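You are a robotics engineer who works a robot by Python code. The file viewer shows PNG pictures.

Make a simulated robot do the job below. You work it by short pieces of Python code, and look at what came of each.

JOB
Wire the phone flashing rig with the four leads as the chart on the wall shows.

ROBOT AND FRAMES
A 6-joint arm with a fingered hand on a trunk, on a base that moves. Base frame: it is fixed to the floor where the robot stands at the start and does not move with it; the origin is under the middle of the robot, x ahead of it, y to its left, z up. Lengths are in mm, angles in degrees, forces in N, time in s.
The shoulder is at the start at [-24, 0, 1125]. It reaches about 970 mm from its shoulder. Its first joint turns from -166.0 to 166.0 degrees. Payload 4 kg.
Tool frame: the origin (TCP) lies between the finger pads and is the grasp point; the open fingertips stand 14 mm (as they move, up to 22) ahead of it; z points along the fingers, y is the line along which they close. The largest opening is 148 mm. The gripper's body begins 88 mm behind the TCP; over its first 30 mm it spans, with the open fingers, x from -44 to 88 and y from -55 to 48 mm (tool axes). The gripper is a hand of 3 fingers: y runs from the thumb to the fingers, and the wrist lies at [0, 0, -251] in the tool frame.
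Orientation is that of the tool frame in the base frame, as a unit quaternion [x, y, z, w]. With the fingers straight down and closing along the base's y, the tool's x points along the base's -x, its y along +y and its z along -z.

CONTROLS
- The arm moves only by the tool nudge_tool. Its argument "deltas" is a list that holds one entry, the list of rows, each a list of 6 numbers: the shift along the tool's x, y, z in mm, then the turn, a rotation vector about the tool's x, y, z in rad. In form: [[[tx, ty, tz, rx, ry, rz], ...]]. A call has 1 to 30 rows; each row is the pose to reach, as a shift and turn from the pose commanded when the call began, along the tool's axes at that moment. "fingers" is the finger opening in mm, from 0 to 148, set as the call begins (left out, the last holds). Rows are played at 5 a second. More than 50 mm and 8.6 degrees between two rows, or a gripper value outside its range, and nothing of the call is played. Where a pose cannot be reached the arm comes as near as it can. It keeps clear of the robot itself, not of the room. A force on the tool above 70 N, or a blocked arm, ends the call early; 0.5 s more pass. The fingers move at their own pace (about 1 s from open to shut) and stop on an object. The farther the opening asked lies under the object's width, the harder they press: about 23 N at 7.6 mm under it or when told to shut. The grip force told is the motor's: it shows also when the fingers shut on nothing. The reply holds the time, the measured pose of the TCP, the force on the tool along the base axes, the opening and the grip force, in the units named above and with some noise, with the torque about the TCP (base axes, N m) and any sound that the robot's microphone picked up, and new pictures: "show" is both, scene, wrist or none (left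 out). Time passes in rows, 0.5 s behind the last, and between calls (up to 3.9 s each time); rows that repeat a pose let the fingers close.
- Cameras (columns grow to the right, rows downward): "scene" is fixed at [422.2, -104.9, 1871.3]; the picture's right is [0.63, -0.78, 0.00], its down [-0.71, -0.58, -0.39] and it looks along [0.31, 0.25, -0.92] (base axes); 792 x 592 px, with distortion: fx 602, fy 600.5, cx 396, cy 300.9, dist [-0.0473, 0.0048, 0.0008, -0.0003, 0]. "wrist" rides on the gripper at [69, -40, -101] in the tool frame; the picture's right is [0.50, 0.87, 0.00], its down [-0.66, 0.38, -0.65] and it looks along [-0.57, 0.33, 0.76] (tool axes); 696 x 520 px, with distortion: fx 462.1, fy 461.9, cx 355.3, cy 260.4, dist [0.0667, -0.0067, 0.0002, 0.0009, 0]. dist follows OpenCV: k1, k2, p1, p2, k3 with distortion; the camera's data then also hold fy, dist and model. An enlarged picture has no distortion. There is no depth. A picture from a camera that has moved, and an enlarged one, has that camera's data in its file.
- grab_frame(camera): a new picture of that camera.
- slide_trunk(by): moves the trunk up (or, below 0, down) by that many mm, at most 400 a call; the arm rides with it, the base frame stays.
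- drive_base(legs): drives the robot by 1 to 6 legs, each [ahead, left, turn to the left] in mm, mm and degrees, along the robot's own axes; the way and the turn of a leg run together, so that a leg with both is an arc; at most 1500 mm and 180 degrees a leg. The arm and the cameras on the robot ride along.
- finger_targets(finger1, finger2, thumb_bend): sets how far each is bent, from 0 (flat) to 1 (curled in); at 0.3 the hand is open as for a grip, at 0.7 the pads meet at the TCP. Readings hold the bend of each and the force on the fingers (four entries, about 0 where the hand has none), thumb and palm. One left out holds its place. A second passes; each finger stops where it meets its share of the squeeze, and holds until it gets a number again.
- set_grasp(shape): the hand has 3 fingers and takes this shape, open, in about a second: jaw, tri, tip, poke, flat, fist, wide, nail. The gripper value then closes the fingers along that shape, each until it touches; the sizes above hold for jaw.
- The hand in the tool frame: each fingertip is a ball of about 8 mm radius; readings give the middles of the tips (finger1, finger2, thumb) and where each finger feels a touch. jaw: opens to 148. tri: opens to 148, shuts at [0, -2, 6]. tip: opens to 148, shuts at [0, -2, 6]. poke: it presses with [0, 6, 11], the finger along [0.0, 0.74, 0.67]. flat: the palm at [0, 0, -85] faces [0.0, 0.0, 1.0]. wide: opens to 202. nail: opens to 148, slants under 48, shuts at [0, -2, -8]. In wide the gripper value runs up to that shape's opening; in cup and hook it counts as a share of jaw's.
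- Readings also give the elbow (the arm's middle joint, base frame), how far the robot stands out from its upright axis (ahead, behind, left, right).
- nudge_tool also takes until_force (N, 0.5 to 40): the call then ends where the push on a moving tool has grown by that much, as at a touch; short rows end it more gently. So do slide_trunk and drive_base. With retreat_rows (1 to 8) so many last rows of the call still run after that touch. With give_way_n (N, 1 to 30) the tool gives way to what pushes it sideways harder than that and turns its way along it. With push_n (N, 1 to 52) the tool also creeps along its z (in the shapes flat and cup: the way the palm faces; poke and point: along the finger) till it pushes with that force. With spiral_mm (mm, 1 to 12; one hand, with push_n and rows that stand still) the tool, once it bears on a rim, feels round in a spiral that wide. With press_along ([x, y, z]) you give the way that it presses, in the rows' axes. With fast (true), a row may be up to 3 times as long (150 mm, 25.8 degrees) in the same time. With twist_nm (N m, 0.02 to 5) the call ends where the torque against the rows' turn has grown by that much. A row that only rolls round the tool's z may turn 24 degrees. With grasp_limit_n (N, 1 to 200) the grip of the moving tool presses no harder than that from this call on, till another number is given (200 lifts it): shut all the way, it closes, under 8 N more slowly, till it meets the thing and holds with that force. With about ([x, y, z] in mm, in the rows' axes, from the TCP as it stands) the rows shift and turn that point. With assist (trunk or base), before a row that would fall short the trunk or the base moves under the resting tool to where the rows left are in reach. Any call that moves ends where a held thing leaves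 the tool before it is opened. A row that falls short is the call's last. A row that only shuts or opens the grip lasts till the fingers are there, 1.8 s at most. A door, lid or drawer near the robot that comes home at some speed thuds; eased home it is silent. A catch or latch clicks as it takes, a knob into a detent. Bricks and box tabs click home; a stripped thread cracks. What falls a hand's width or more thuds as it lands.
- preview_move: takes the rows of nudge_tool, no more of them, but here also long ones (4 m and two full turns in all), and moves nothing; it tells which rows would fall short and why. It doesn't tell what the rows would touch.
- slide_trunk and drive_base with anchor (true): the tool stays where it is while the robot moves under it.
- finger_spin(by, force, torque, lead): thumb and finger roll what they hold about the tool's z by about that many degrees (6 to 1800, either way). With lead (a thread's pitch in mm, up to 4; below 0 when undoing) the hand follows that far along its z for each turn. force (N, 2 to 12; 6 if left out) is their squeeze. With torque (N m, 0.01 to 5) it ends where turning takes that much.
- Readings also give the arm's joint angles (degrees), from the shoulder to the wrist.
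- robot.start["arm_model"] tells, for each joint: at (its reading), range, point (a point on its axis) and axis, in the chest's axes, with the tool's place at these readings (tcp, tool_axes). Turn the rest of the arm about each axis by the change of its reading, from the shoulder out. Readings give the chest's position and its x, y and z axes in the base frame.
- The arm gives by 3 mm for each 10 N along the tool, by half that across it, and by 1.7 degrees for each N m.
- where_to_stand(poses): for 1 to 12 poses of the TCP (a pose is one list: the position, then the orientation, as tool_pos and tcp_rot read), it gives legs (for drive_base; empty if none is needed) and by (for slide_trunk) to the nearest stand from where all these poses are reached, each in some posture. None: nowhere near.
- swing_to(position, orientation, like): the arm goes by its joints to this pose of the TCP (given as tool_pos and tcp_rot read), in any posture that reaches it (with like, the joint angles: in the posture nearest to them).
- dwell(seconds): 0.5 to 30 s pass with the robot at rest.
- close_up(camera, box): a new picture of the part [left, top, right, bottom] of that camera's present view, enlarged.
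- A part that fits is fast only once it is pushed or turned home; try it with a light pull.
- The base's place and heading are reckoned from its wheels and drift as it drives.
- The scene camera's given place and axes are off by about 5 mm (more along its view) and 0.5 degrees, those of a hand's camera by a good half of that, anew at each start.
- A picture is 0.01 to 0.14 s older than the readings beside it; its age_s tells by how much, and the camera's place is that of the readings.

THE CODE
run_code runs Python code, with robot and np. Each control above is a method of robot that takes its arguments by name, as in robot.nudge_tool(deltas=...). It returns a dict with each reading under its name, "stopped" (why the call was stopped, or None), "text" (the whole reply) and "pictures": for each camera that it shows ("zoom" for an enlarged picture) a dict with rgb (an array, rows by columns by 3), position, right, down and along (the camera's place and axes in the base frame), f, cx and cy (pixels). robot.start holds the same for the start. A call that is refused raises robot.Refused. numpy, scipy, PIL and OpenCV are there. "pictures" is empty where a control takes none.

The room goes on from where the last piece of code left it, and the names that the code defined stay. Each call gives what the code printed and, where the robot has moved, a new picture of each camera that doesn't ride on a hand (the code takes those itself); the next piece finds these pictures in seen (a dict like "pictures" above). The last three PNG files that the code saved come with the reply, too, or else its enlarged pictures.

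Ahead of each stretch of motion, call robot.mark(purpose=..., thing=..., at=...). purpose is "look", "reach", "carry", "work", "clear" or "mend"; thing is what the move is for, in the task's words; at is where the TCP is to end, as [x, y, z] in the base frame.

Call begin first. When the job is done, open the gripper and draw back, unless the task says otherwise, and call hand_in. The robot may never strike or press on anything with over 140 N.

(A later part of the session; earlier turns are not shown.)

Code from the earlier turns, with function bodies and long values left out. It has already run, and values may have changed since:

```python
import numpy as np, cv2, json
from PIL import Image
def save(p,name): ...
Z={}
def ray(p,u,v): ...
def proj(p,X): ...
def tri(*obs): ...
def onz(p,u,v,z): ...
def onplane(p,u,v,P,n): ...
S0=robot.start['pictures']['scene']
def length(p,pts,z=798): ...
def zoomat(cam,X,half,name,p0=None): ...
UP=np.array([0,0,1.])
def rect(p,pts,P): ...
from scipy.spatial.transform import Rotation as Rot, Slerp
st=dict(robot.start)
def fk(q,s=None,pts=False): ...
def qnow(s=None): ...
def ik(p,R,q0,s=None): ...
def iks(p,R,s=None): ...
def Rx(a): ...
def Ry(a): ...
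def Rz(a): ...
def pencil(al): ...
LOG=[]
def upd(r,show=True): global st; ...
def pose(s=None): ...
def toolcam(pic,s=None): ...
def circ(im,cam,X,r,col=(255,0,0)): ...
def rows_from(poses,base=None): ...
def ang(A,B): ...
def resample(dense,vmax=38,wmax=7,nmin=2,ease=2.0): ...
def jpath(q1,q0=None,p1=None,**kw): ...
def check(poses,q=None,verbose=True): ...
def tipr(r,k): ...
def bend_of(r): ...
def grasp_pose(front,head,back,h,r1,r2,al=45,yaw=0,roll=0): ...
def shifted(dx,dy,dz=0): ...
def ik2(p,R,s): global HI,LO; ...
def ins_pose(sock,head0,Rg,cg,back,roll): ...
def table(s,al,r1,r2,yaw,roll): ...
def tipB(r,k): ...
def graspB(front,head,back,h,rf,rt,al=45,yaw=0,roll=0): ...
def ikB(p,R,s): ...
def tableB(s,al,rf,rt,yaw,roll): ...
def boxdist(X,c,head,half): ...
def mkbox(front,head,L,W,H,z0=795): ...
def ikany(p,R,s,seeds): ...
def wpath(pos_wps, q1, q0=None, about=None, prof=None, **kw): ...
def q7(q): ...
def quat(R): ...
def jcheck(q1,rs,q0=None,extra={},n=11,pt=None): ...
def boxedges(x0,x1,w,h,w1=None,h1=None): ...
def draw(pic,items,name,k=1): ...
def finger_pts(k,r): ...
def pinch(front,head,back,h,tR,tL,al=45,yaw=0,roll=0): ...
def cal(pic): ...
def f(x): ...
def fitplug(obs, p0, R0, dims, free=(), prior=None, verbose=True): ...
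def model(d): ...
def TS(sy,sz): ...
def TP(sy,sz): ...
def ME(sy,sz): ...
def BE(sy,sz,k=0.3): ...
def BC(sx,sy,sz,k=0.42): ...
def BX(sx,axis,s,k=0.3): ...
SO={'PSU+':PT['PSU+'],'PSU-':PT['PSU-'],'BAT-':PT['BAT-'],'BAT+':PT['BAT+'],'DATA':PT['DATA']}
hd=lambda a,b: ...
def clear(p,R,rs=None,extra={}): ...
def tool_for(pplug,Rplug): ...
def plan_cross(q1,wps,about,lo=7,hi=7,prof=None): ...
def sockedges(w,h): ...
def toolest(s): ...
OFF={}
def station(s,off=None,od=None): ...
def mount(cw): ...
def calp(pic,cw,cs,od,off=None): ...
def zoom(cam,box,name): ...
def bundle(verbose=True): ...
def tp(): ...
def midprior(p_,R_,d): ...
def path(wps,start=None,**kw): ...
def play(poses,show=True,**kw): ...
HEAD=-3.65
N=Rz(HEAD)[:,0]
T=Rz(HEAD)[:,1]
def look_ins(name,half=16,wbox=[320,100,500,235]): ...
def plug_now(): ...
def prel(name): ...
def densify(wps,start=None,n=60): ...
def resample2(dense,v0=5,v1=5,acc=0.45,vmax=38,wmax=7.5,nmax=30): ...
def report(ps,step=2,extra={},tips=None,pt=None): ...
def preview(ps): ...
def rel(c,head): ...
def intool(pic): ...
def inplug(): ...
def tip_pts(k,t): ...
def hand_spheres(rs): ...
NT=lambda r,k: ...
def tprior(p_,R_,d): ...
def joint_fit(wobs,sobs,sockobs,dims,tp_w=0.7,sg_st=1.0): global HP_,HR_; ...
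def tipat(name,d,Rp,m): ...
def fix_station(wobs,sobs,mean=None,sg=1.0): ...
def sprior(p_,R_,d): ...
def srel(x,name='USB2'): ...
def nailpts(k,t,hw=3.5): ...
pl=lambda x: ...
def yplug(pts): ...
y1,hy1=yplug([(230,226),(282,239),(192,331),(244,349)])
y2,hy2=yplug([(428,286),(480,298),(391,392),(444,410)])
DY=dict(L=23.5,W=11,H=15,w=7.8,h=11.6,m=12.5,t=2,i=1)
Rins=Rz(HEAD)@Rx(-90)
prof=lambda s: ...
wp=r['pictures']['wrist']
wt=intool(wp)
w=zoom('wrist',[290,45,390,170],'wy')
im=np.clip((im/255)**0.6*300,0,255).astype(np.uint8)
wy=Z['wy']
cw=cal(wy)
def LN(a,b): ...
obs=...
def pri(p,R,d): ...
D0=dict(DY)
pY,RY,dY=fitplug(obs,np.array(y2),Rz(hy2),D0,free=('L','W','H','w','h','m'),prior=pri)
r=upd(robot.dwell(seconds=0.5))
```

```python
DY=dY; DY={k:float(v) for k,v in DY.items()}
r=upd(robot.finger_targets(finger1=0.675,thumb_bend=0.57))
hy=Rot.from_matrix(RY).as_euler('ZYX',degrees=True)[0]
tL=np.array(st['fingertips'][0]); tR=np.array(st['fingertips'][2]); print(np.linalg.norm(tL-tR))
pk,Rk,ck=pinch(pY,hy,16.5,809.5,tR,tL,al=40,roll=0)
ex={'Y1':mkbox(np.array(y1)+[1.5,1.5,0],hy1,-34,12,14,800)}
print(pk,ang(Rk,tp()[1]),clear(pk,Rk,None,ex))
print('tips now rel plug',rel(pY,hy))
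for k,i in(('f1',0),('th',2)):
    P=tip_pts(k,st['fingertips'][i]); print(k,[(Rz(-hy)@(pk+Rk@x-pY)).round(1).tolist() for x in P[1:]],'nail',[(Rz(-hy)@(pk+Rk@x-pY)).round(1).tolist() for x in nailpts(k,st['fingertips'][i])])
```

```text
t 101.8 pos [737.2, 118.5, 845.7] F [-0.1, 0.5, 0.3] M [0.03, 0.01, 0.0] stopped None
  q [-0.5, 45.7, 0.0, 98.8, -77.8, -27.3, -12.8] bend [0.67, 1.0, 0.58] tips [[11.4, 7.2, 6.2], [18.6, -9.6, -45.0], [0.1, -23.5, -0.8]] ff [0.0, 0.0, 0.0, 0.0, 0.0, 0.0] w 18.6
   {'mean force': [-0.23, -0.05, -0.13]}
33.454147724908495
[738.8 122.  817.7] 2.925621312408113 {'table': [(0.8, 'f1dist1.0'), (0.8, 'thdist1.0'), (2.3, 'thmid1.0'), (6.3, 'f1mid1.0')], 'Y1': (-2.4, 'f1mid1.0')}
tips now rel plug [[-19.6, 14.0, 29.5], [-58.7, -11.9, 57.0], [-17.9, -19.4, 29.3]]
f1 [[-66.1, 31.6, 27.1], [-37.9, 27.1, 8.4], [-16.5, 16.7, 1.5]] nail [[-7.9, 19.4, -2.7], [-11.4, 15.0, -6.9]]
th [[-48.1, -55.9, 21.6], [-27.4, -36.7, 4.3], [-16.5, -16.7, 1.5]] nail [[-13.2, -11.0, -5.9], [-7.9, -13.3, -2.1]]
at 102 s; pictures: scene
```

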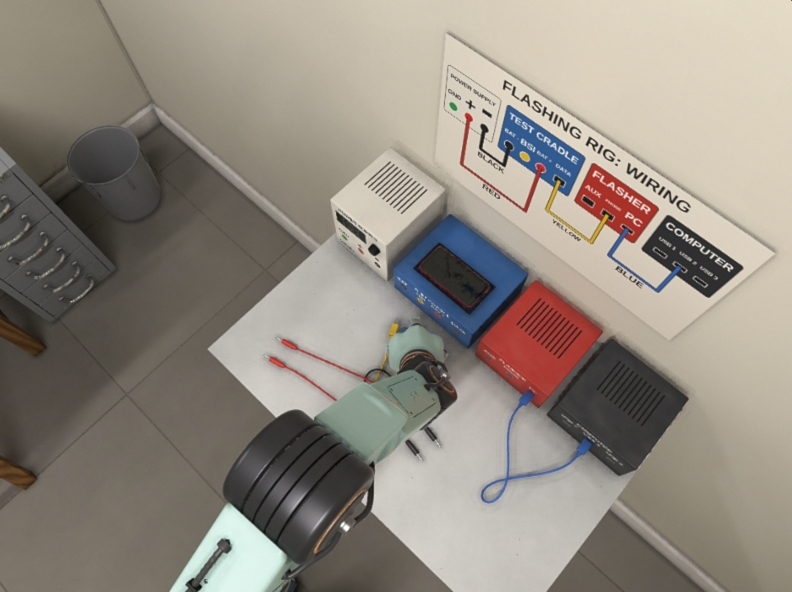

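```python
pk,Rk,ck=pinch(pY,hy,16.5,809.3,tR,tL,al=40,roll=0); pk=pk+Rz(hy)@np.array([0,-0.7,0])
robot.mark(purpose='reach',thing='yellow lead, right plug',at=[float(x) for x in pk])
ps=[(pk+UP*h,Rk) for h in(20,14,9,5,2.5,1,0)]
r=play(ps,until_force=2.5)
print(rel(pY,hy))
w=zoom('wrist',[250,120,470,285],'wi'); draw(cal(w),[(model(DY),pY,RY)],'o.png')
```

```text
t 103.9 pos [739.1, 121.6, 816.4] F [0.0, 0.2, 1.1] M [-0.02, 0.0, 0.0] stopped None
  q [-1.6, 49.0, 0.0, 97.7, -70.4, -25.4, -17.4] bend [0.67, 1.0, 0.57] tips [[11.4, 7.2, 6.2], [18.6, -9.6, -45.0], [0.1, -23.5, -0.8]] ff [0.9, 0.1, 0.0, 0.1, 0.1, 0.0] w 18.6
   {'touch': [[12.6, 1.9, 14.5], None, None], "joints allow a turn about the tool's z of": [190.0, -150.0]}
[[-16.2, 16.0, 0.4], [-56.2, -7.7, 28.6], [-16.3, -17.5, 0.3]]
at 104 s; pictures: scene, wi.png, o.png
```

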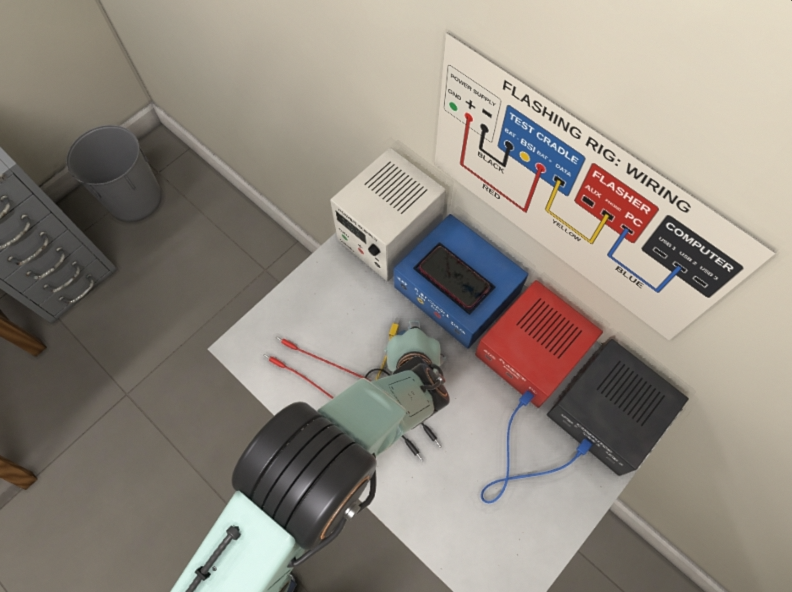

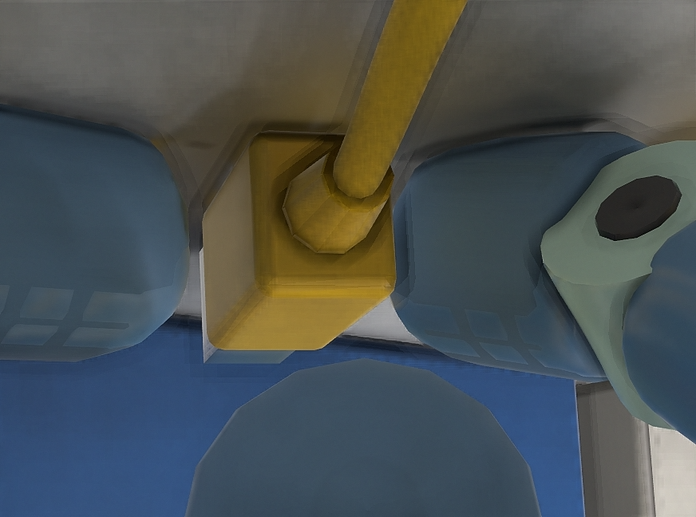

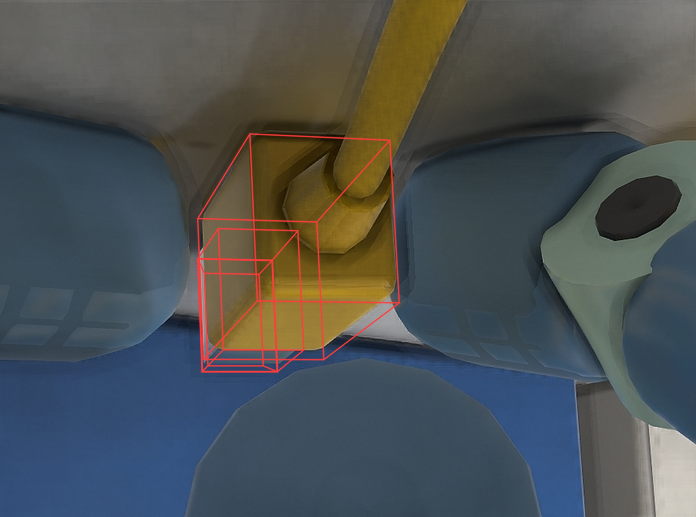

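```python
print(Rk.round(2))
r=upd(robot.finger_targets(finger1=0.73,thumb_bend=0.66))
print(rel(pY,hy))
w=zoom('wrist',[250,120,470,285],'wi')
```

```text
[[-0.8 -0.2  0.5]
 [ 0.   0.9  0.4]
 [-0.6  0.4 -0.8]]
t 105.0 pos [739.1, 121.6, 816.0] F [0.5, 0.2, -0.6] M [-0.01, 0.01, 0.0] stopped None
  q [-1.6, 49.0, 0.0, 97.7, -70.3, -25.4, -17.5] bend [0.69, 1.0, 0.68] tips [[3.7, 15.1, 4.5], [18.6, -9.6, -45.0], [0.7, -6.3, -1.3]] ff [13.7, 0.1, 0.0, 0.1, 13.8, 0.0] w 7.6
   {'mean force': [-0.18, 0.28, 0.25], 'touch': [[3.0, 10.1, 4.2], None, [0.5, -1.9, 1.8]]}
[[-10.2, 20.2, 8.6], [-56.1, -7.7, 28.3], [-14.6, -1.6, 6.5]]
at 105 s; pictures: scene, wi.png
```

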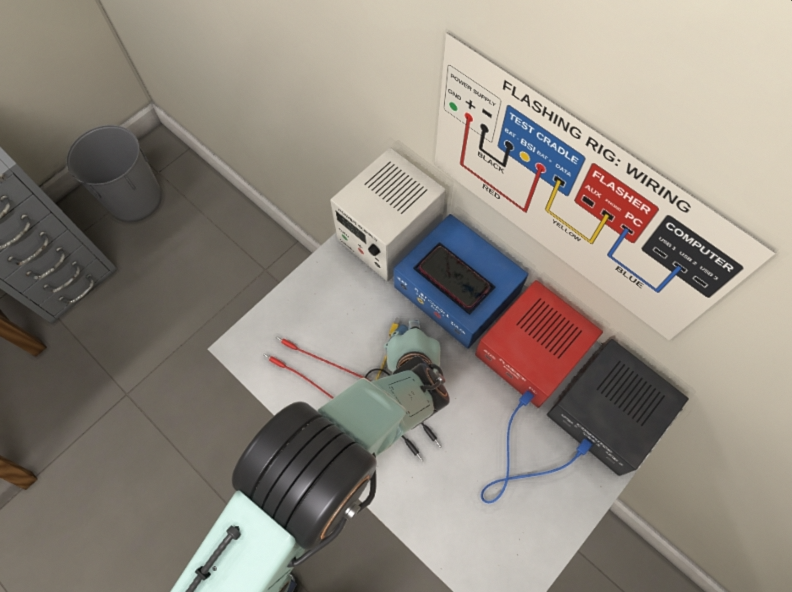

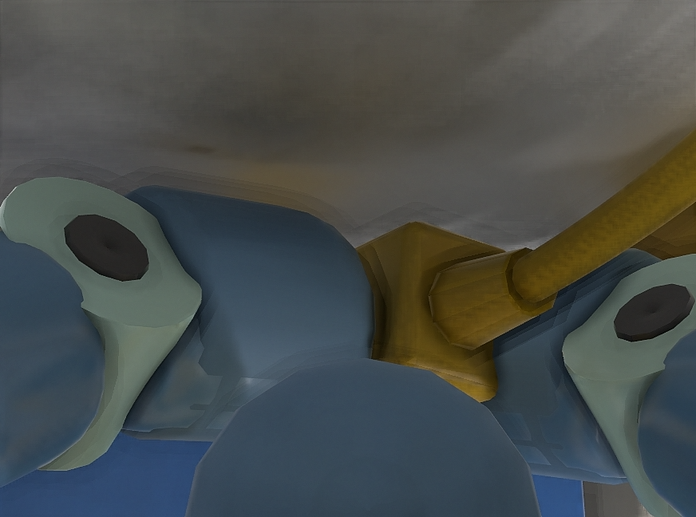

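```python
w=robot.grab_frame(camera='wrist')['pictures']['wrist']; save(w,'w.png')
w=zoom('wrist',[330,170,450,260],'wh')
im=w['rgb'].astype(float); im=np.clip((im/255)**0.6*330,0,255).astype(np.uint8); Image.fromarray(im).save('wh_b.png')
s=zoomat('scene',pY,22,'sh',cal(S0))
```

```text
at 105 s; pictures: wh.png, wh_b.png, sh.png
```

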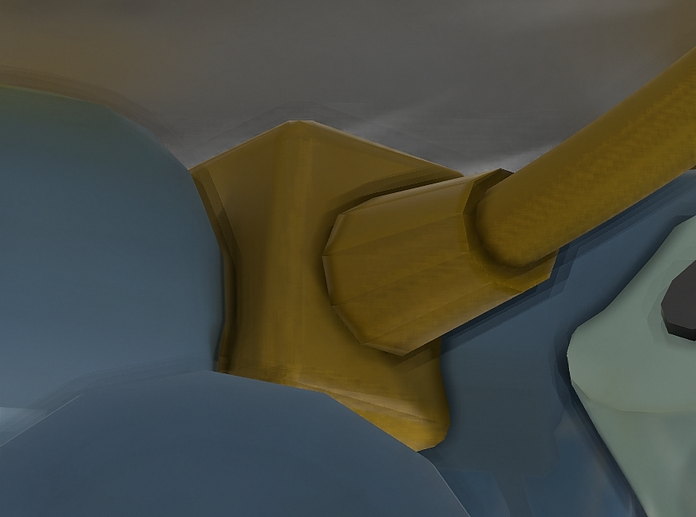

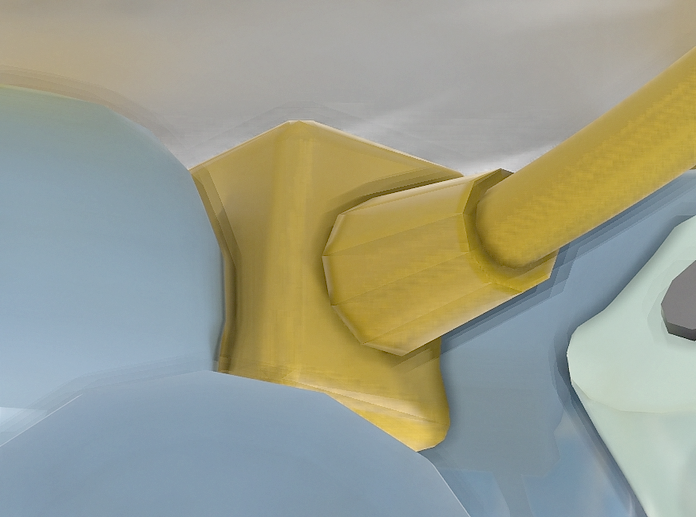

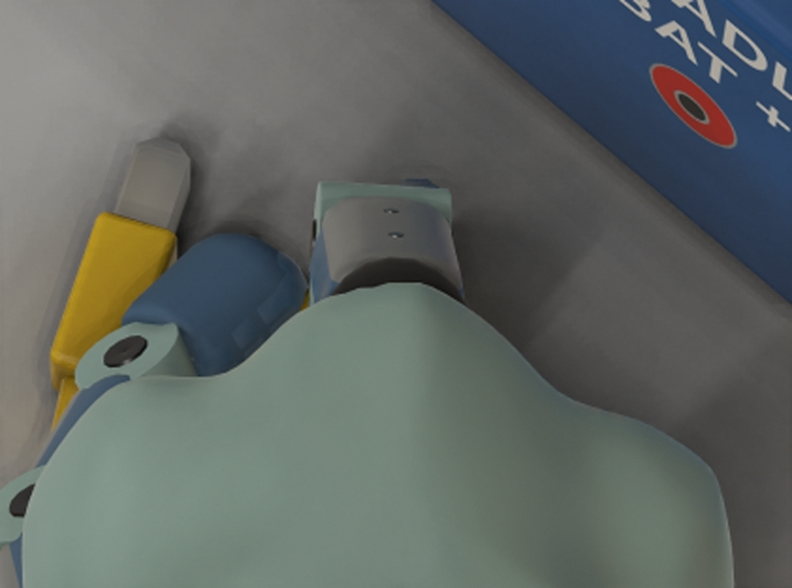

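```python
for l in(9,10,11,12): print(l,proj(cw,pY+RY@np.array([-DY['L']-l,0,0])).round(0))
def ring(x,r,n=16): 
    c=[np.array([x,r*np.cos(a),r*np.sin(a)]) for a in np.linspace(0,2*np.pi,n+1)]; return [(c[i],c[i+1]) for i in range(n)]
def modelY(d,l=10,r0=3.9,r1=2.8): return model(d)+ring(-d['L'],r0)+ring(-d['L']-l,r1)
draw(cw,[(modelY(DY),pY,RY)],'o.png')
wt=intool(Z['wh']); p,R=tp()
hp0=R.T@(pY+Rz(hy)@np.array([0,9,3])-p); hr0=R.T@Rz(hy-15)@Rx(10)
REL=lambda d:(-d['L']-10,0,0)
wobsY=[(Z['wh'],'ln',BE(-1,-1),(280,125),.15),(Z['wh'],'ln',BE(-1,-1),(195,167),.15),
(Z['wh'],'ln',BX(-1,'y',-1),(320,124),.15),(Z['wh'],'ln',BX(-1,'y',-1),(455,173),.15),
(Z['wh'],'ln',BX(-1,'z',-1),(300,150),.3),(Z['wh'],'ln',BX(-1,'z',-1),(290,360),.3),
(Z['wh'],'ln',BX(-1,'y',1),(345,396),.3),(Z['wh'],'ln',BX(-1,'y',1),(425,420),.3),
(Z['wh'],'pt',BC(-1,1,1),(443,430),.4),(Z['wh'],'pt',REL,(512,230),.3)]
def tpri(p_,R_,d):
    t=[R_.T@(np.array(x)-p_) for x in st['touch'] if x]; return [(t[0][1]+t[1][1])/2/0.5]
HP_,HR_,_=fitplug([(intool(o[0]),)+o[1:] for o in wobsY],hp0,hr0,DY,prior=tpri)
inplug(); pp,Rp=plug_now(); print(pp,Rot.from_matrix(Rp).as_euler('ZYX',degrees=True))
MODEL=modelY(DY); SOCK=sockedges(14.4,10.2)
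draw(wt,[(MODEL,HP_,HR_)],'o2.png')
```

```text
9 [440. 110.]
10 [446. 101.]
11 [451.  92.]
12 [457.  83.]
res [ 0.6  0.6 -0.1 -0.1 -1.  -2.  -1.3 -1.3  2.3  1.   2.5 -1.2 -1.8] 
sd [0.5 0.5 0.8 1.4 1.1 1.5] 
p [-10.3   2.7  11.4] yaw,pitch,roll [-170.5  -30.4  163.3] {}
tips [[-17.2, 10.1, 0.9], [-51.4, -26.3, 28.9], [-14.5, -12.0, 2.9]] touch [[-16.0, 5.2, 0.5], [-13.4, -7.0, 1.4]] tool z [0.51, 0.25, -0.83]
[753.3 128.3 814.7] [ 2.8 -1.8 10.7]
at 105 s; pictures: o.png, o2.png
```

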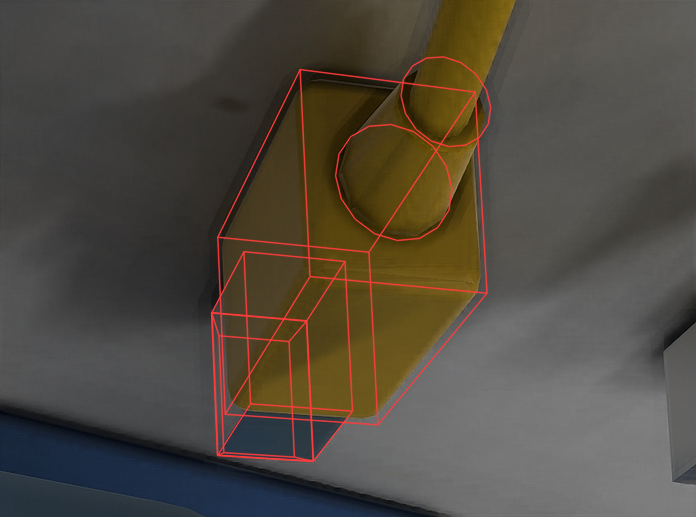

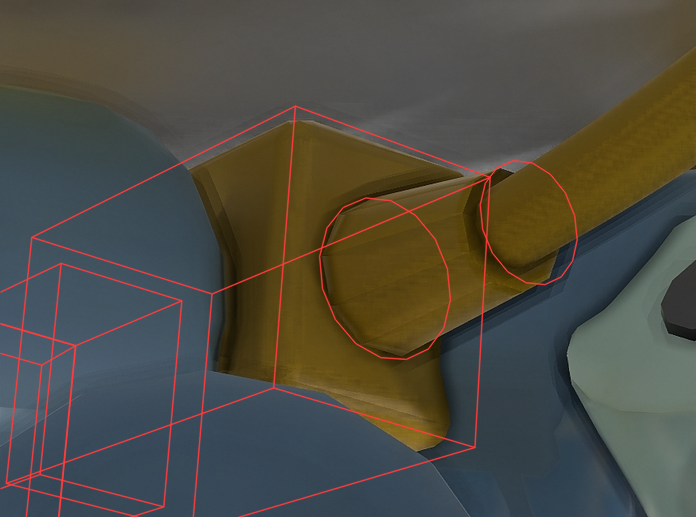

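```python
def RG(x,r,a): return lambda d:((x(d),r*np.cos(np.radians(a)),r*np.sin(np.radians(a))))
REL=lambda d:(-d['L']-8.9,0,0)
wobsY=[(Z['wh'],'ln',BE(-1,-1),(280,125),.15),(Z['wh'],'ln',BE(-1,-1),(195,167),.15),
(Z['wh'],'ln',BX(-1,'y',-1,.2),(320,124),.15),(Z['wh'],'ln',BX(-1,'y',-1,.2),(455,173),.15),
(Z['wh'],'ln',BX(-1,'z',-1),(300,150),.3),(Z['wh'],'ln',BX(-1,'z',-1),(290,360),.3),
(Z['wh'],'ln',BX(-1,'y',1),(345,396),.3),(Z['wh'],'ln',BX(-1,'y',1),(425,420),.3),
(Z['wh'],'pt',REL,(510,229),.2),(Z['wh'],'pt',lambda d:(-d['L'],0,0),(386,276),.25)]
HP_,HR_,_=fitplug([(intool(o[0]),)+o[1:] for o in wobsY],HP_,HR_,DY,prior=tpri)
inplug(); pp,Rp=plug_now(); print(pp,Rot.from_matrix(Rp).as_euler('ZYX',degrees=True))
MODEL=modelY(DY,8.9)
draw(wt,[(MODEL,HP_,HR_)],'o2.png')
pi,Ri=tool_for(SO['PHONE'],Rins)
q2,e2=ik(pi,Ri,np.array([-14,67,83,-108,71,-7.])); print(q2.round(0),e2,(Rz(-HEAD)@Ri).round(2))
exB={'blueplug':mkbox(SO['PC'],HEAD,-36,16,8,837.6)}
print(clear(pi,Ri,None,exB))
for k,i in(('f1',0),('f2',1),('th',2)):
    P=tip_pts(k,st['fingertips'][i]); print(k,[(Rz(-HEAD)@(pi+Ri@x-SO['PHONE'])).round(1).tolist() for x in P])
print('cam',(Rz(-HEAD)@(pi+Ri@np.array([69,-40,-101])-SO['PHONE'])).round(0))
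```

```text
res [ 0.3  0.1  0.2  0.3 -1.2 -1.1 -1.2 -1.1  1.6 -0.8  0.1  0.5 -1.2] 
sd [0.5 0.5 0.8 1.5 1.  1.5] 
p [-10.5   2.2  10.6] yaw,pitch,roll [-169.4  -28.6  161.9] {}
tips [[-17.3, 10.3, 0.8], [-49.8, -27.3, 29.1], [-14.0, -11.7, 2.4]] touch [[-16.0, 5.5, 0.3], [-13.1, -6.6, 0.9]] tool z [0.48, 0.27, -0.83]
[753.1 127.5 815.2] [ 1.1 -3.   9.8]
[-15.  67.  74. -92.  72. -35.] 1.5918848198556438e-05 [[-0.9 -0.2  0.5]
 [-0.5  0.2 -0.8]
 [ 0.  -1.  -0.3]]
{'table': [(18.1, 'f1mid1.0'), (19.2, 'f1dist0.0'), (20.6, 'f1prox1.0'), (26.3, 'body-95')], 'cradle': (14.7, 'f2prox0.4'), 'flasher': (2.0, 'f2prox1.0')}
f1 [[-87.5, 66.1, 13.0], [-69.7, 24.7, -9.5], [-40.9, 6.5, -13.4], [-17.3, 0.8, -10.3]]
f2 [[-32.2, 98.4, 11.2], [-13.9, 54.3, 0.4], [-32.0, 30.9, 14.5], [-49.8, 29.1, 27.3]]
th [[-50.9, 69.9, 65.5], [-25.9, 26.1, 61.2], [-15.8, 7.0, 34.8], [-14.0, 2.4, 11.7]]
cam [-115.   44.   73.]
at 105 s; pictures: o2.png
```

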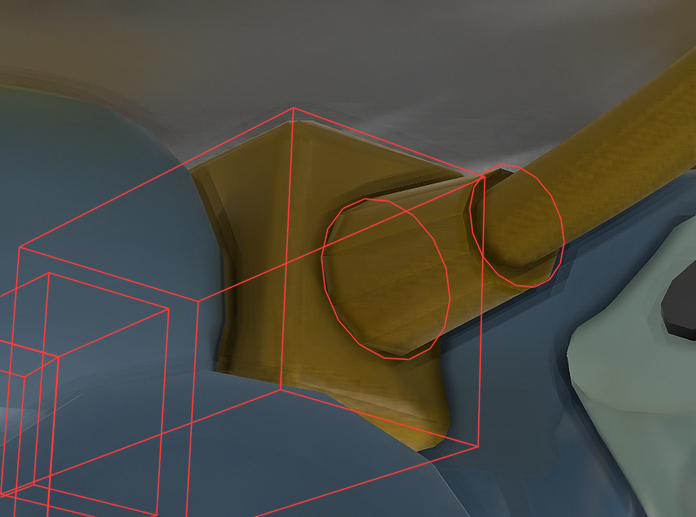

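```python
m=DY['m']
pa,Ra=tipat('PHONE',-10,Rins,m)
qa,e=ik(pa,Ra,q2); print(qa.round(0),e)
pp,Rp=plug_now(); tgt=pa+Ra@HP_
wps=[pp+np.array([-3,-2,22]),pp+np.array([-14,-35,52]),np.array([728,10,870]),tgt-N*22+UP*12+T*10]
prof=lambda s: float(np.interp(s,[0,.12,.25,.8,.93,1],[0,0,.1,.93,1,1]))
dense,Q=wpath(wps,qa,about=HP_,prof=prof)
ps=resample2(dense,v0=5,v1=5,acc=0.4,vmax=30,wmax=7)
ex={'Y1':mkbox(np.array(y1)+[1.5,1.5,0],hy1,-24,12,14,800),**exB}
print(len(ps)); report(ps,2,extra=ex,pt=HP_); preview(ps)
```

```text
[-15.  65.  80. -93.  73. -31.] 3.685872653044265e-06
21
0 [753. 127. 822.] [ -2.  48.  98. -70. -25. -18.] 0 (11.7, 'thmid1.0') {'Y1': (5.5, 'f1dist0.4')}
2 [749. 124. 842.] [ -2.  45. 101. -71. -24. -18.] 0 (32.5, 'thmid1.0') {'Y1': (23.8, 'f1dist0.8')}
4 [741. 101. 865.] [ -3.  39. 104. -73. -13. -19.] 0 (55.1, 'f1dist1.0') {}
6 [737.  81. 868.] [ -7.  38. 104. -76.   1. -21.] 0 (56.6, 'f1dist1.0') {}
8 [732.  56. 869.] [-10.  38. 103. -79.  14. -23.] 0 (55.9, 'f1dist1.0') {}
10 [729.  30. 870.] [-13.  39. 102. -83.  28. -25.] 0 (54.9, 'f1dist1.0') {}
12 [728.   5. 870.] [-15.  43. 100. -86.  41. -26.] 0 (53.7, 'f1dist1.0') {}
14 [729. -20. 866.] [-16.  49.  96. -89.  54. -28.] 0 (48.0, 'f1mid1.0') {}
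16 [732. -43. 859.] [-17.  56.  91. -91.  66. -30.] 0 (38.7, 'f1mid1.0') {}
18 [743. -61. 848.] [-16.  63.  84. -93.  73. -31.] 0 (25.4, 'f1mid1.0') {}
20 [756. -65. 842.] [-15.  65.  80. -93.  73. -31.] 0 (18.1, 'f1mid1.0') {}
21 every row is in reach
at 105 s; pictures: scene
```

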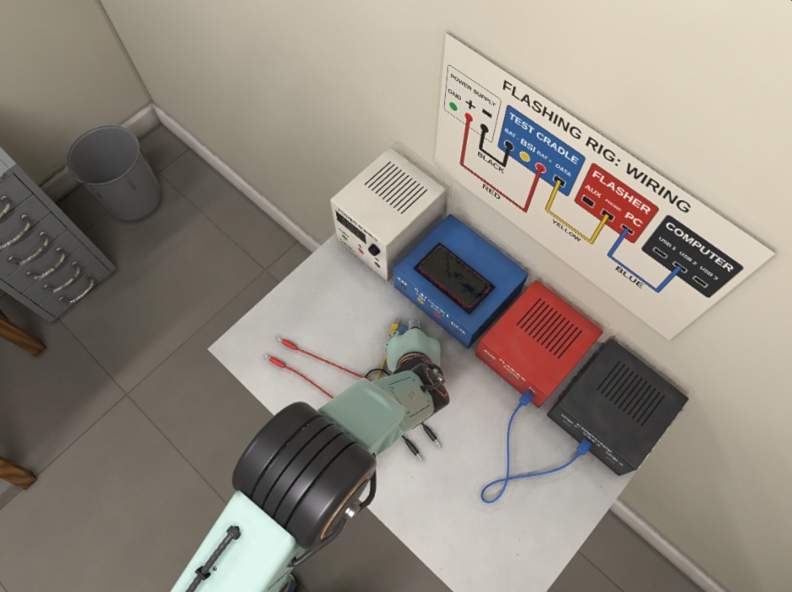

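```python
robot.mark(purpose='carry',thing='yellow lead to flasher PHONE',at=[float(x) for x in pa])
r=play(ps)
w=zoom('wrist',[330,170,450,260],'wh2'); draw(intool(w),[(MODEL,HP_,HR_)],'o2.png')
wf=robot.grab_frame(camera='wrist')['pictures']['wrist']; save(wf,'w.png')
s=zoomat('scene',SO['PHONE']-N*15,20,'si',cal(S0))
pp,Rp=plug_now(); prel('PHONE')
draw(cal(s),[(MODEL,pp,Rp),(SOCK,SO['PHONE'],Rz(HEAD))],'o.png')
```

```text
t 109.7 pos [741.3, -59.8, 847.1] F [-0.7, -0.4, 0.0] M [0.0, -0.02, 0.0] stopped None
  q [-15.3, 64.8, 0.0, 80.3, -93.3, 72.8, -30.3] bend [0.69, 1.0, 0.68] tips [[2.6, 16.4, 4.4], [18.6, -9.6, -45.0], [0.7, -6.3, -1.3]] ff [14.1, 0.0, 0.1, 0.0, 14.0, 0.1] w 7.5
   {'touch': [[2.2, 9.7, 4.5], None, [1.4, -1.0, 2.0]], "joints allow a turn about the tool's z of": [200.0, -140.0]}
plug rel. socket (fwd,left,up) [-23.9   0.9   0.2] [ -3.5  -0.2 -90.1]
at 110 s; pictures: scene, w.png, si.png, o.png
```

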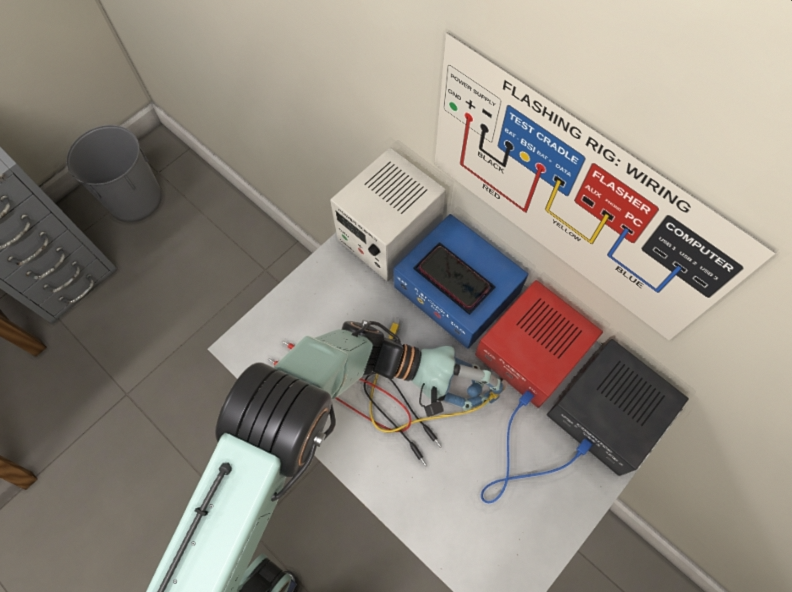

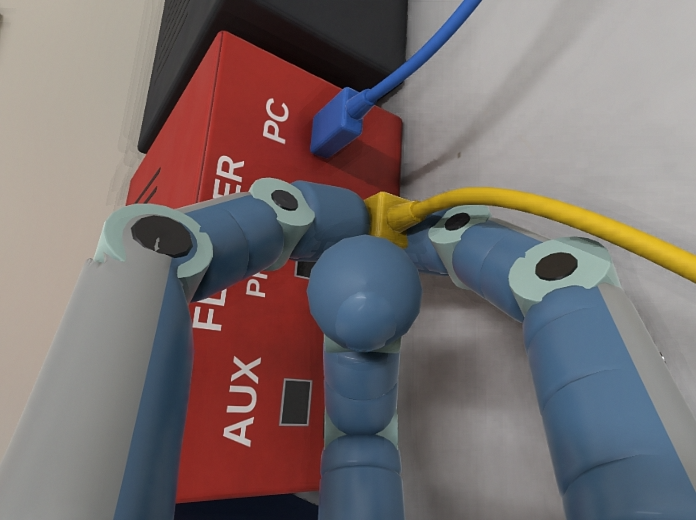

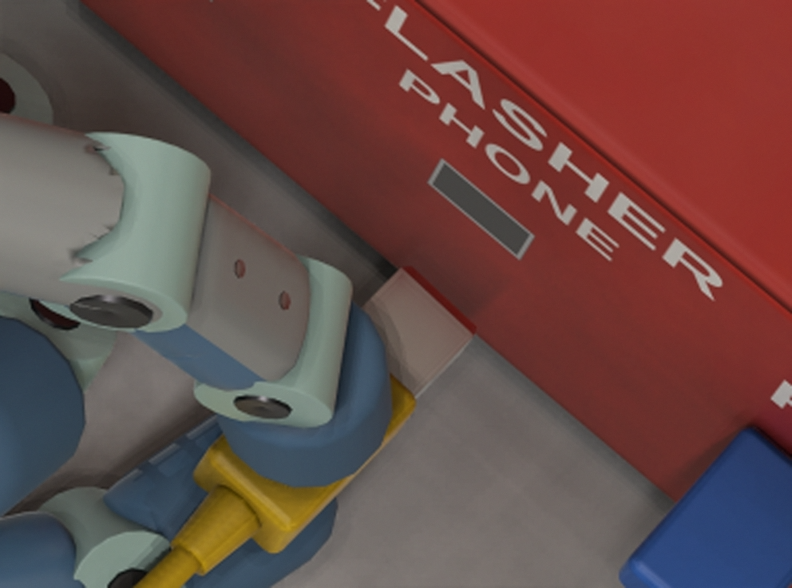

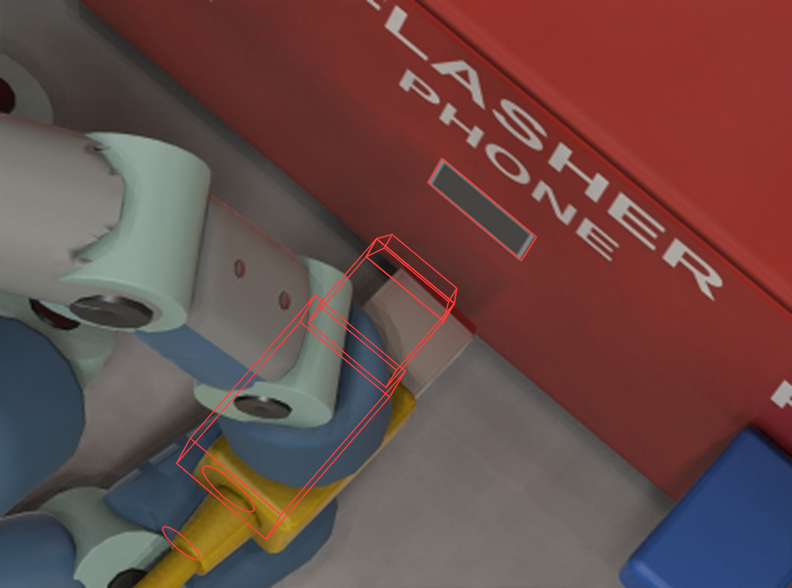

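```python
Z['s8']=Z['si']
w=Z['wh2']; im=w['rgb'].astype(float); im=np.clip((im/255)**0.8*290,0,255).astype(np.uint8); Image.fromarray(im).save('wh_b.png')
w=zoom('wrist',[190,245,450,440],'wa')
AUX=np.array(SO['AUX']) if 'AUX' in SO else None; print(SO)
draw(cal(w),[(SOCK,SO['PHONE'],Rz(HEAD))]+([(SOCK,AUX,Rz(HEAD))] if AUX is not None else []),'o.png')
```

```text
{'PSU+': array([802.9, 297.4, 841.6]), 'PSU-': array([800.1, 253.5, 841.6]), 'BAT-': array([795.1, 185.6, 841.6]), 'BAT+': array([789.9, 102. , 841.6]), 'DATA': array([786.5,  54.1, 841.6]), 'PHONE': array([778.5, -66.6, 841.6]), 'PC': array([ 775.3, -114.5,  841.6]), 'USB2': array([ 767. , -238. ,  841.6])}
at 110 s; pictures: wh_b.png, wa.png, o.png
```

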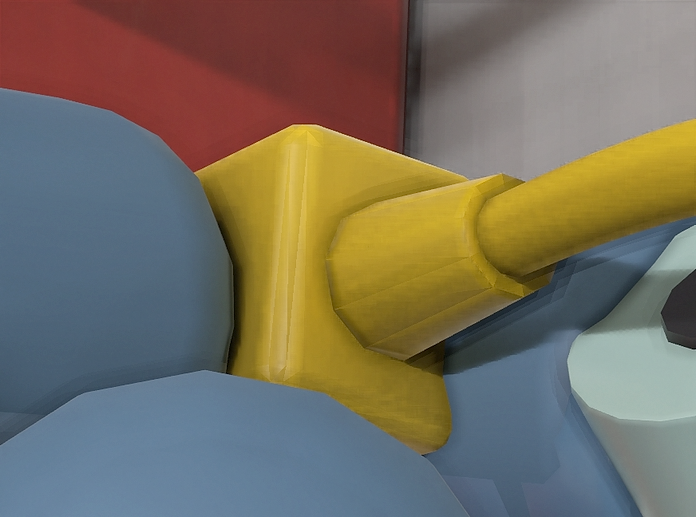

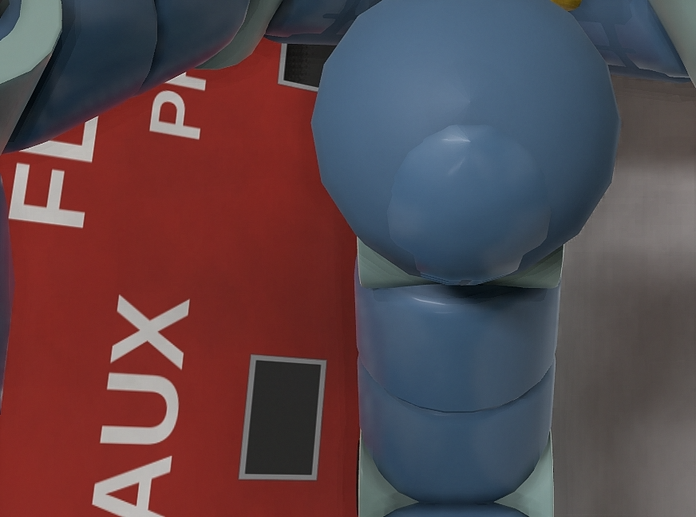

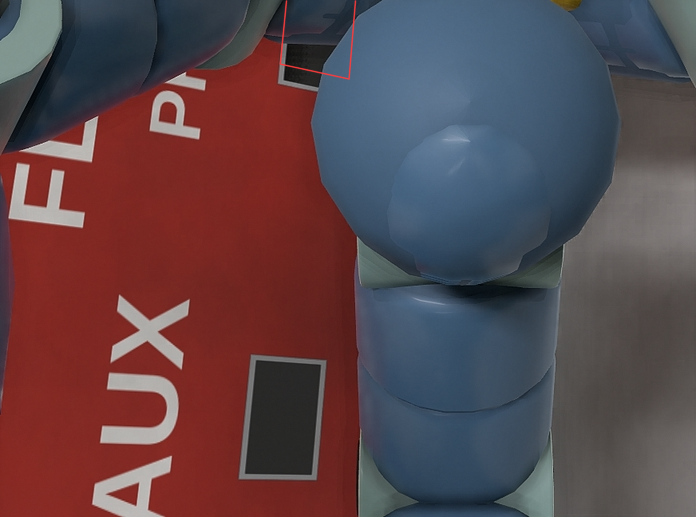

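```python
W2=Z['wh2']; S8=Z['s8']; WA=Z['wa']
wobs=[(W2,'ln',BE(-1,-1),(285,128),.15),(W2,'ln',BE(-1,-1),(198,171),.15),
(W2,'ln',BX(-1,'y',-1,.2),(325,128),.15),(W2,'ln',BX(-1,'y',-1,.2),(462,177),.15),
(W2,'ln',BX(-1,'z',-1),(299,150),.3),(W2,'ln',BX(-1,'z',-1),(282,370),.3),
(W2,'pt',REL,(512,234),.25),(W2,'pt',lambda d:(-d['L'],0,0),(390,281),.3)]
sobs=[(S8,'pt',TS(-1,1),(401,268),.25),(S8,'pt',TS(-1,-1),(471,334),.25),(S8,'pt',TP(-1,1),(411,267),.4),(S8,'pt',TP(-1,-1),(477,328),.4),
(S8,'ln',ME(-1,1),(366,302),.2),(S8,'ln',ME(1,-1),(418,395),.25),(S8,'ln',BE(1,-1),(408,414),.25),(S8,'ln',BE(1,-1),(290,542),.25),
(S8,'pt',BC(-1,1,1),(197,478),.4),(S8,'pt',BC(-1,1,-1),(274,549),.4),(S8,'pt',BC(-1,-1,-1),(288,522),.5),(S8,'pt',REL,(187,560),.4)]
AUX=SO['PHONE']+T*47.95
cn=lambda S,a,b: S+T*7.2*a+UP*5.1*b
so=[(WA,cn(AUX,-1,1),(250,354)),(WA,cn(AUX,-1,-1),(327,360)),(WA,cn(AUX,1,-1),(317,480)),(WA,cn(AUX,1,1),(239,479)),(WA,cn(SO['PHONE'],1,1),(278,84))]
joint_fit(wobs,sobs,so,DY,sg_st=1.5)
prel('PHONE'); inplug(); pp,Rp=plug_now()
it=[(MODEL,pp,Rp),(SOCK,SO['PHONE'],Rz(HEAD)),(SOCK,AUX,Rz(HEAD))]
draw(cal(S8),it,'o.png'); draw(cal(WA),it,'o2.png'); draw(intool(W2),[(MODEL,HP_,HR_)],'o3.png')
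```

```text
x [-1.3 -2.2  0.7  0.3  1.4  1.6  0.9  2.9  3. ] sd [0.3 0.1 0.2 0.2 0.3 0.2 0.9 0.3 0.8] 
res [-0.2  0.1  0.4  0.9 -0.2 -0.7 -0.1  0.7 -0.1  0.4 -1.1 -0.5  1.   0.8
  1.  -0.9 -0.3 -2.1  0.7 -0.8  0.8 -1.4 -1.4  0.1 -0.4  1.5  0.6  1.7
  0.7 -1.   1.6 -0.2 -1.3 -0.7 -1.3  0.7  0.5  0.7  0.3 -0.2 -1.7]
plug rel. socket (fwd,left,up) [-24.8  -2.6  -0.9] [ -6.4   2.9 -89.2]
tips [[-16.4, 10.8, 1.9], [-53.1, -25.9, 28.1], [-15.1, -12.6, 3.0]] touch [[-15.2, 4.3, 0.7], [-14.6, -6.7, 1.0]] tool z [0.53, 0.23, -0.81]
at 110 s; pictures: o.png, o2.png, o3.png
```

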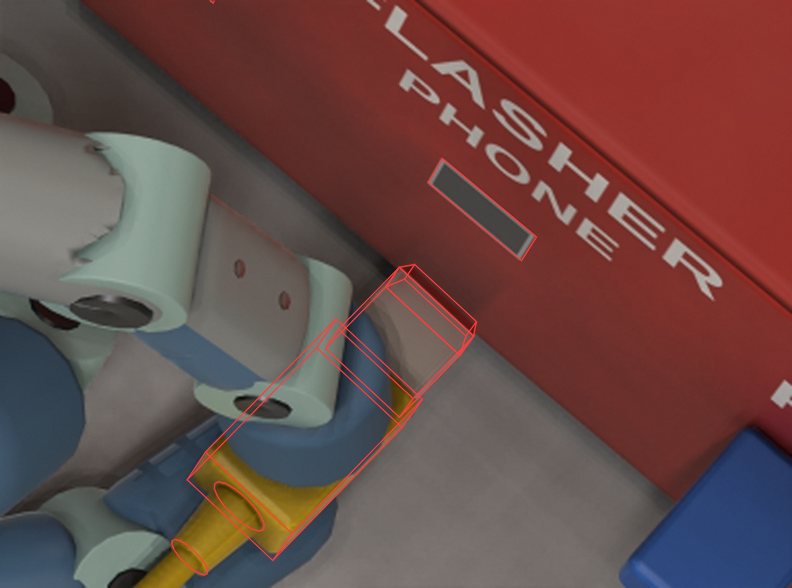

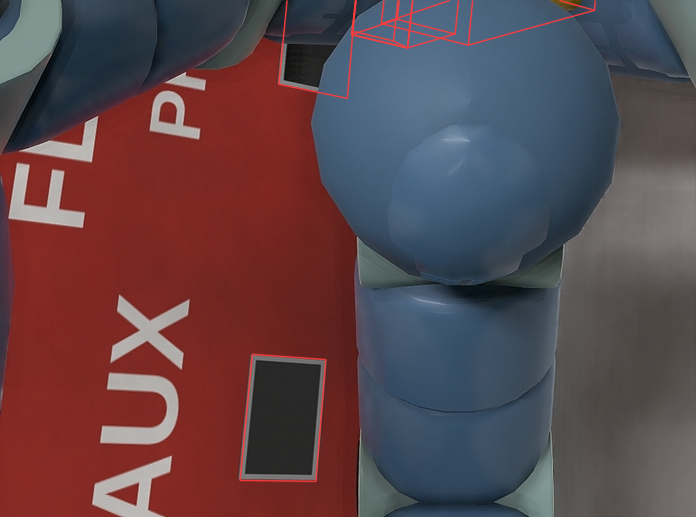

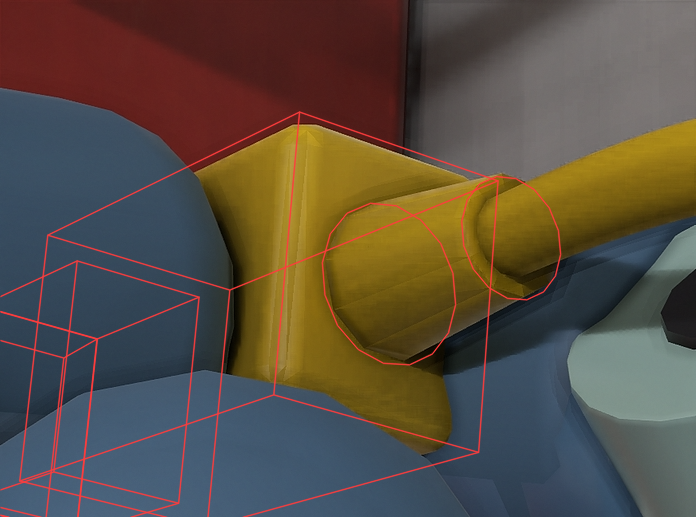

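```python
off=OFF[st['time']].copy()
pb,Rb=tipat('PHONE',-3,Rins,m)
pm,Rm=tipat('PHONE',-7,Rins,m)
robot.mark(purpose='carry',thing='yellow lead to flasher PHONE',at=[float(x) for x in pb])
r=play([(pm,Rm),(pb,Rb)])
OFF[st['time']]=off
w=zoom('wrist',[190,245,450,440],'wa2'); s=zoomat('scene',SO['PHONE']-N*12,16,'s9',cal(S0))
prel('PHONE'); pp,Rp=plug_now()
it=[(MODEL,pp,Rp),(SOCK,SO['PHONE'],Rz(HEAD)),(SOCK,AUX,Rz(HEAD))]
draw(cal(s),it,'o.png'); draw(cal(w),it,'o2.png')
```

```text
t 110.6 pos [749.3, -59.9, 848.2] F [-0.5, 0.1, 0.2] M [-0.04, -0.03, -0.01] stopped None
  q [-15.2, 65.6, 0.0, 80.7, -97.5, 73.3, -26.6] bend [0.69, 1.0, 0.68] tips [[2.6, 16.4, 4.4], [18.6, -9.6, -45.0], [0.7, -6.3, -1.3]] ff [14.0, 0.0, 0.0, 0.1, 13.9, 0.0] w 7.5
   {'touch': [[1.7, 11.4, 4.7], None, [1.1, -1.6, 2.2]], "joints allow a turn about the tool's z of": [200.0, -140.0]}
plug rel. socket (fwd,left,up) [-16.3  -0.9   0.6] [ -3.9  -0.  -90. ]
at 111 s; pictures: scene, s9.png, o.png, o2.png
```

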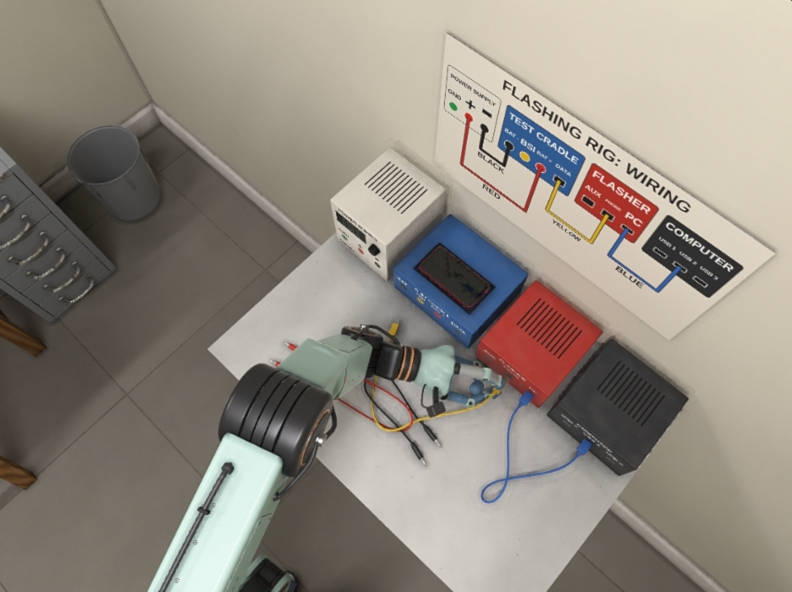

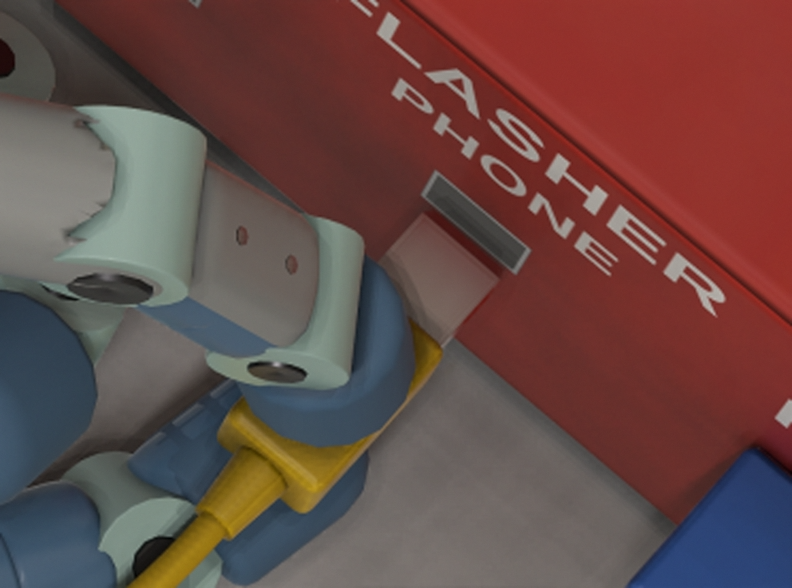

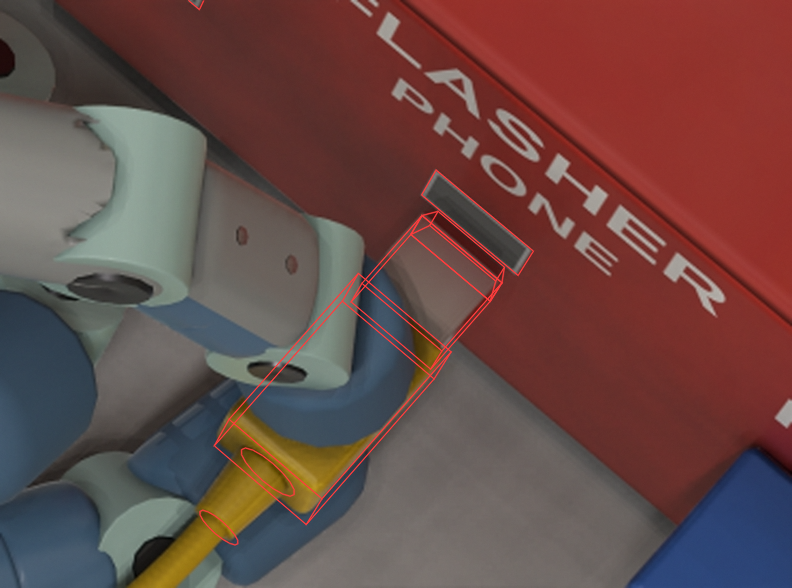

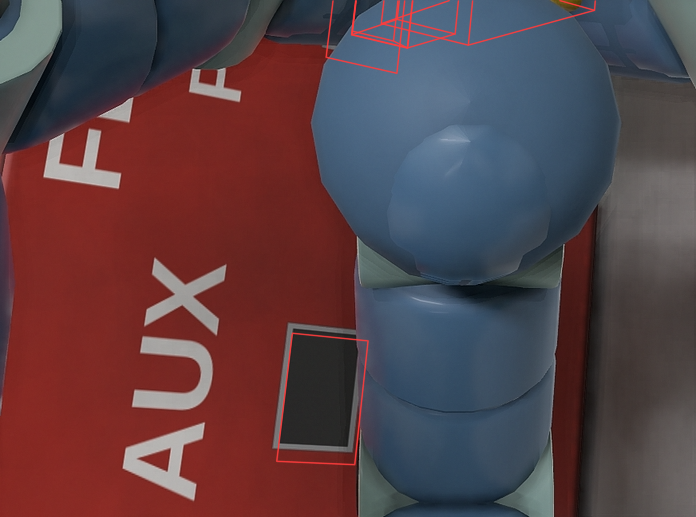

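```python
WA=Z['wa2']; S9=Z['s9']
fix_station([(WA,cn(AUX,-1,1),(288,323)),(WA,cn(AUX,1,1),(273,449)),(WA,cn(AUX,1,-1),(352,451)),(WA,cn(SO['PHONE'],1,1),(323,46))],
 [(S9,HP_+HR_@np.array(TS(-1,1)(DY)),(423,214)),(S9,HP_+HR_@np.array(TS(-1,-1)(DY)),(498,278))],sg=2)
prel('PHONE')
pf,Rf=tipat('PHONE',m,Rins,m); print(clear(pf,Rf,None,exB))
```

```text
station offset [-0.84, -1.14, -0.11] [-0.4 -0.6 -0.1  0.5 -0.4 -0.1  1.3 -0.6  2.7 -0.3  0.2 -3.7 -2.8 -1.5
 -1.3]
plug rel. socket (fwd,left,up) [-15.9   0.3  -0.2] [ -3.9  -0.  -90. ]
{'table': [(16.5, 'f1mid1.0'), (17.5, 'f1prox1.0'), (17.6, 'f1dist0.0'), (23.0, 'body-95')], 'cradle': (19.3, 'f2prox0.4'), 'flasher': (5.2, 'f2prox1.0')}
at 111 s; pictures: none, as the robot has not moved
```

```python
off=OFF[st['time']].copy()
ps=[tipat('PHONE',d,Rins,m) for d in(-1.5,0,1.5,3,5,7,9,11,13)]
ps=[(p+T*0.7,R) for p,R in ps]
robot.mark(purpose='work',thing='yellow plug into flasher PHONE',at=[float(x) for x in ps[-1][0]])
r=play(ps,until_force=5); OFF[st['time']]=off
prel('PHONE')
s=zoomat('scene',SO['PHONE']-N*12,16,'si',cal(S0))
```

```text
t 113.4 pos [761.1, -60.8, 847.6] F [-0.1, 0.2, 1.1] M [-0.01, -0.01, -0.01] stopped stopped in row 9: the force on the tool changed by as much as was asked; the commanded pose now lies on the row's line, as far along as the tool got
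  q [-14.9, 66.4, 0.0, 78.3, -97.7, 72.8, -28.3] bend [0.69, 1.0, 0.68] tips [[2.6, 16.4, 4.4], [18.6, -9.6, -45.0], [0.7, -6.3, -1.3]] ff [14.2, 0.0, 0.0, 0.0, 14.6, 0.0] w 7.5
   {'touch': [[1.8, 10.9, 3.9], None, [0.8, -1.2, 2.2]], "joints allow a turn about the tool's z of": [200.0, -140.0], 'stopped in row 9': "the force on the tool changed by as much as was asked; the commanded pose now lies on the row's line, as far along as the tool got"}
plug rel. socket (fwd,left,up) [-3.9  0.4 -0.1] [ -3.5  -0.  -90. ]
at 113 s; pictures: scene, si.png
```

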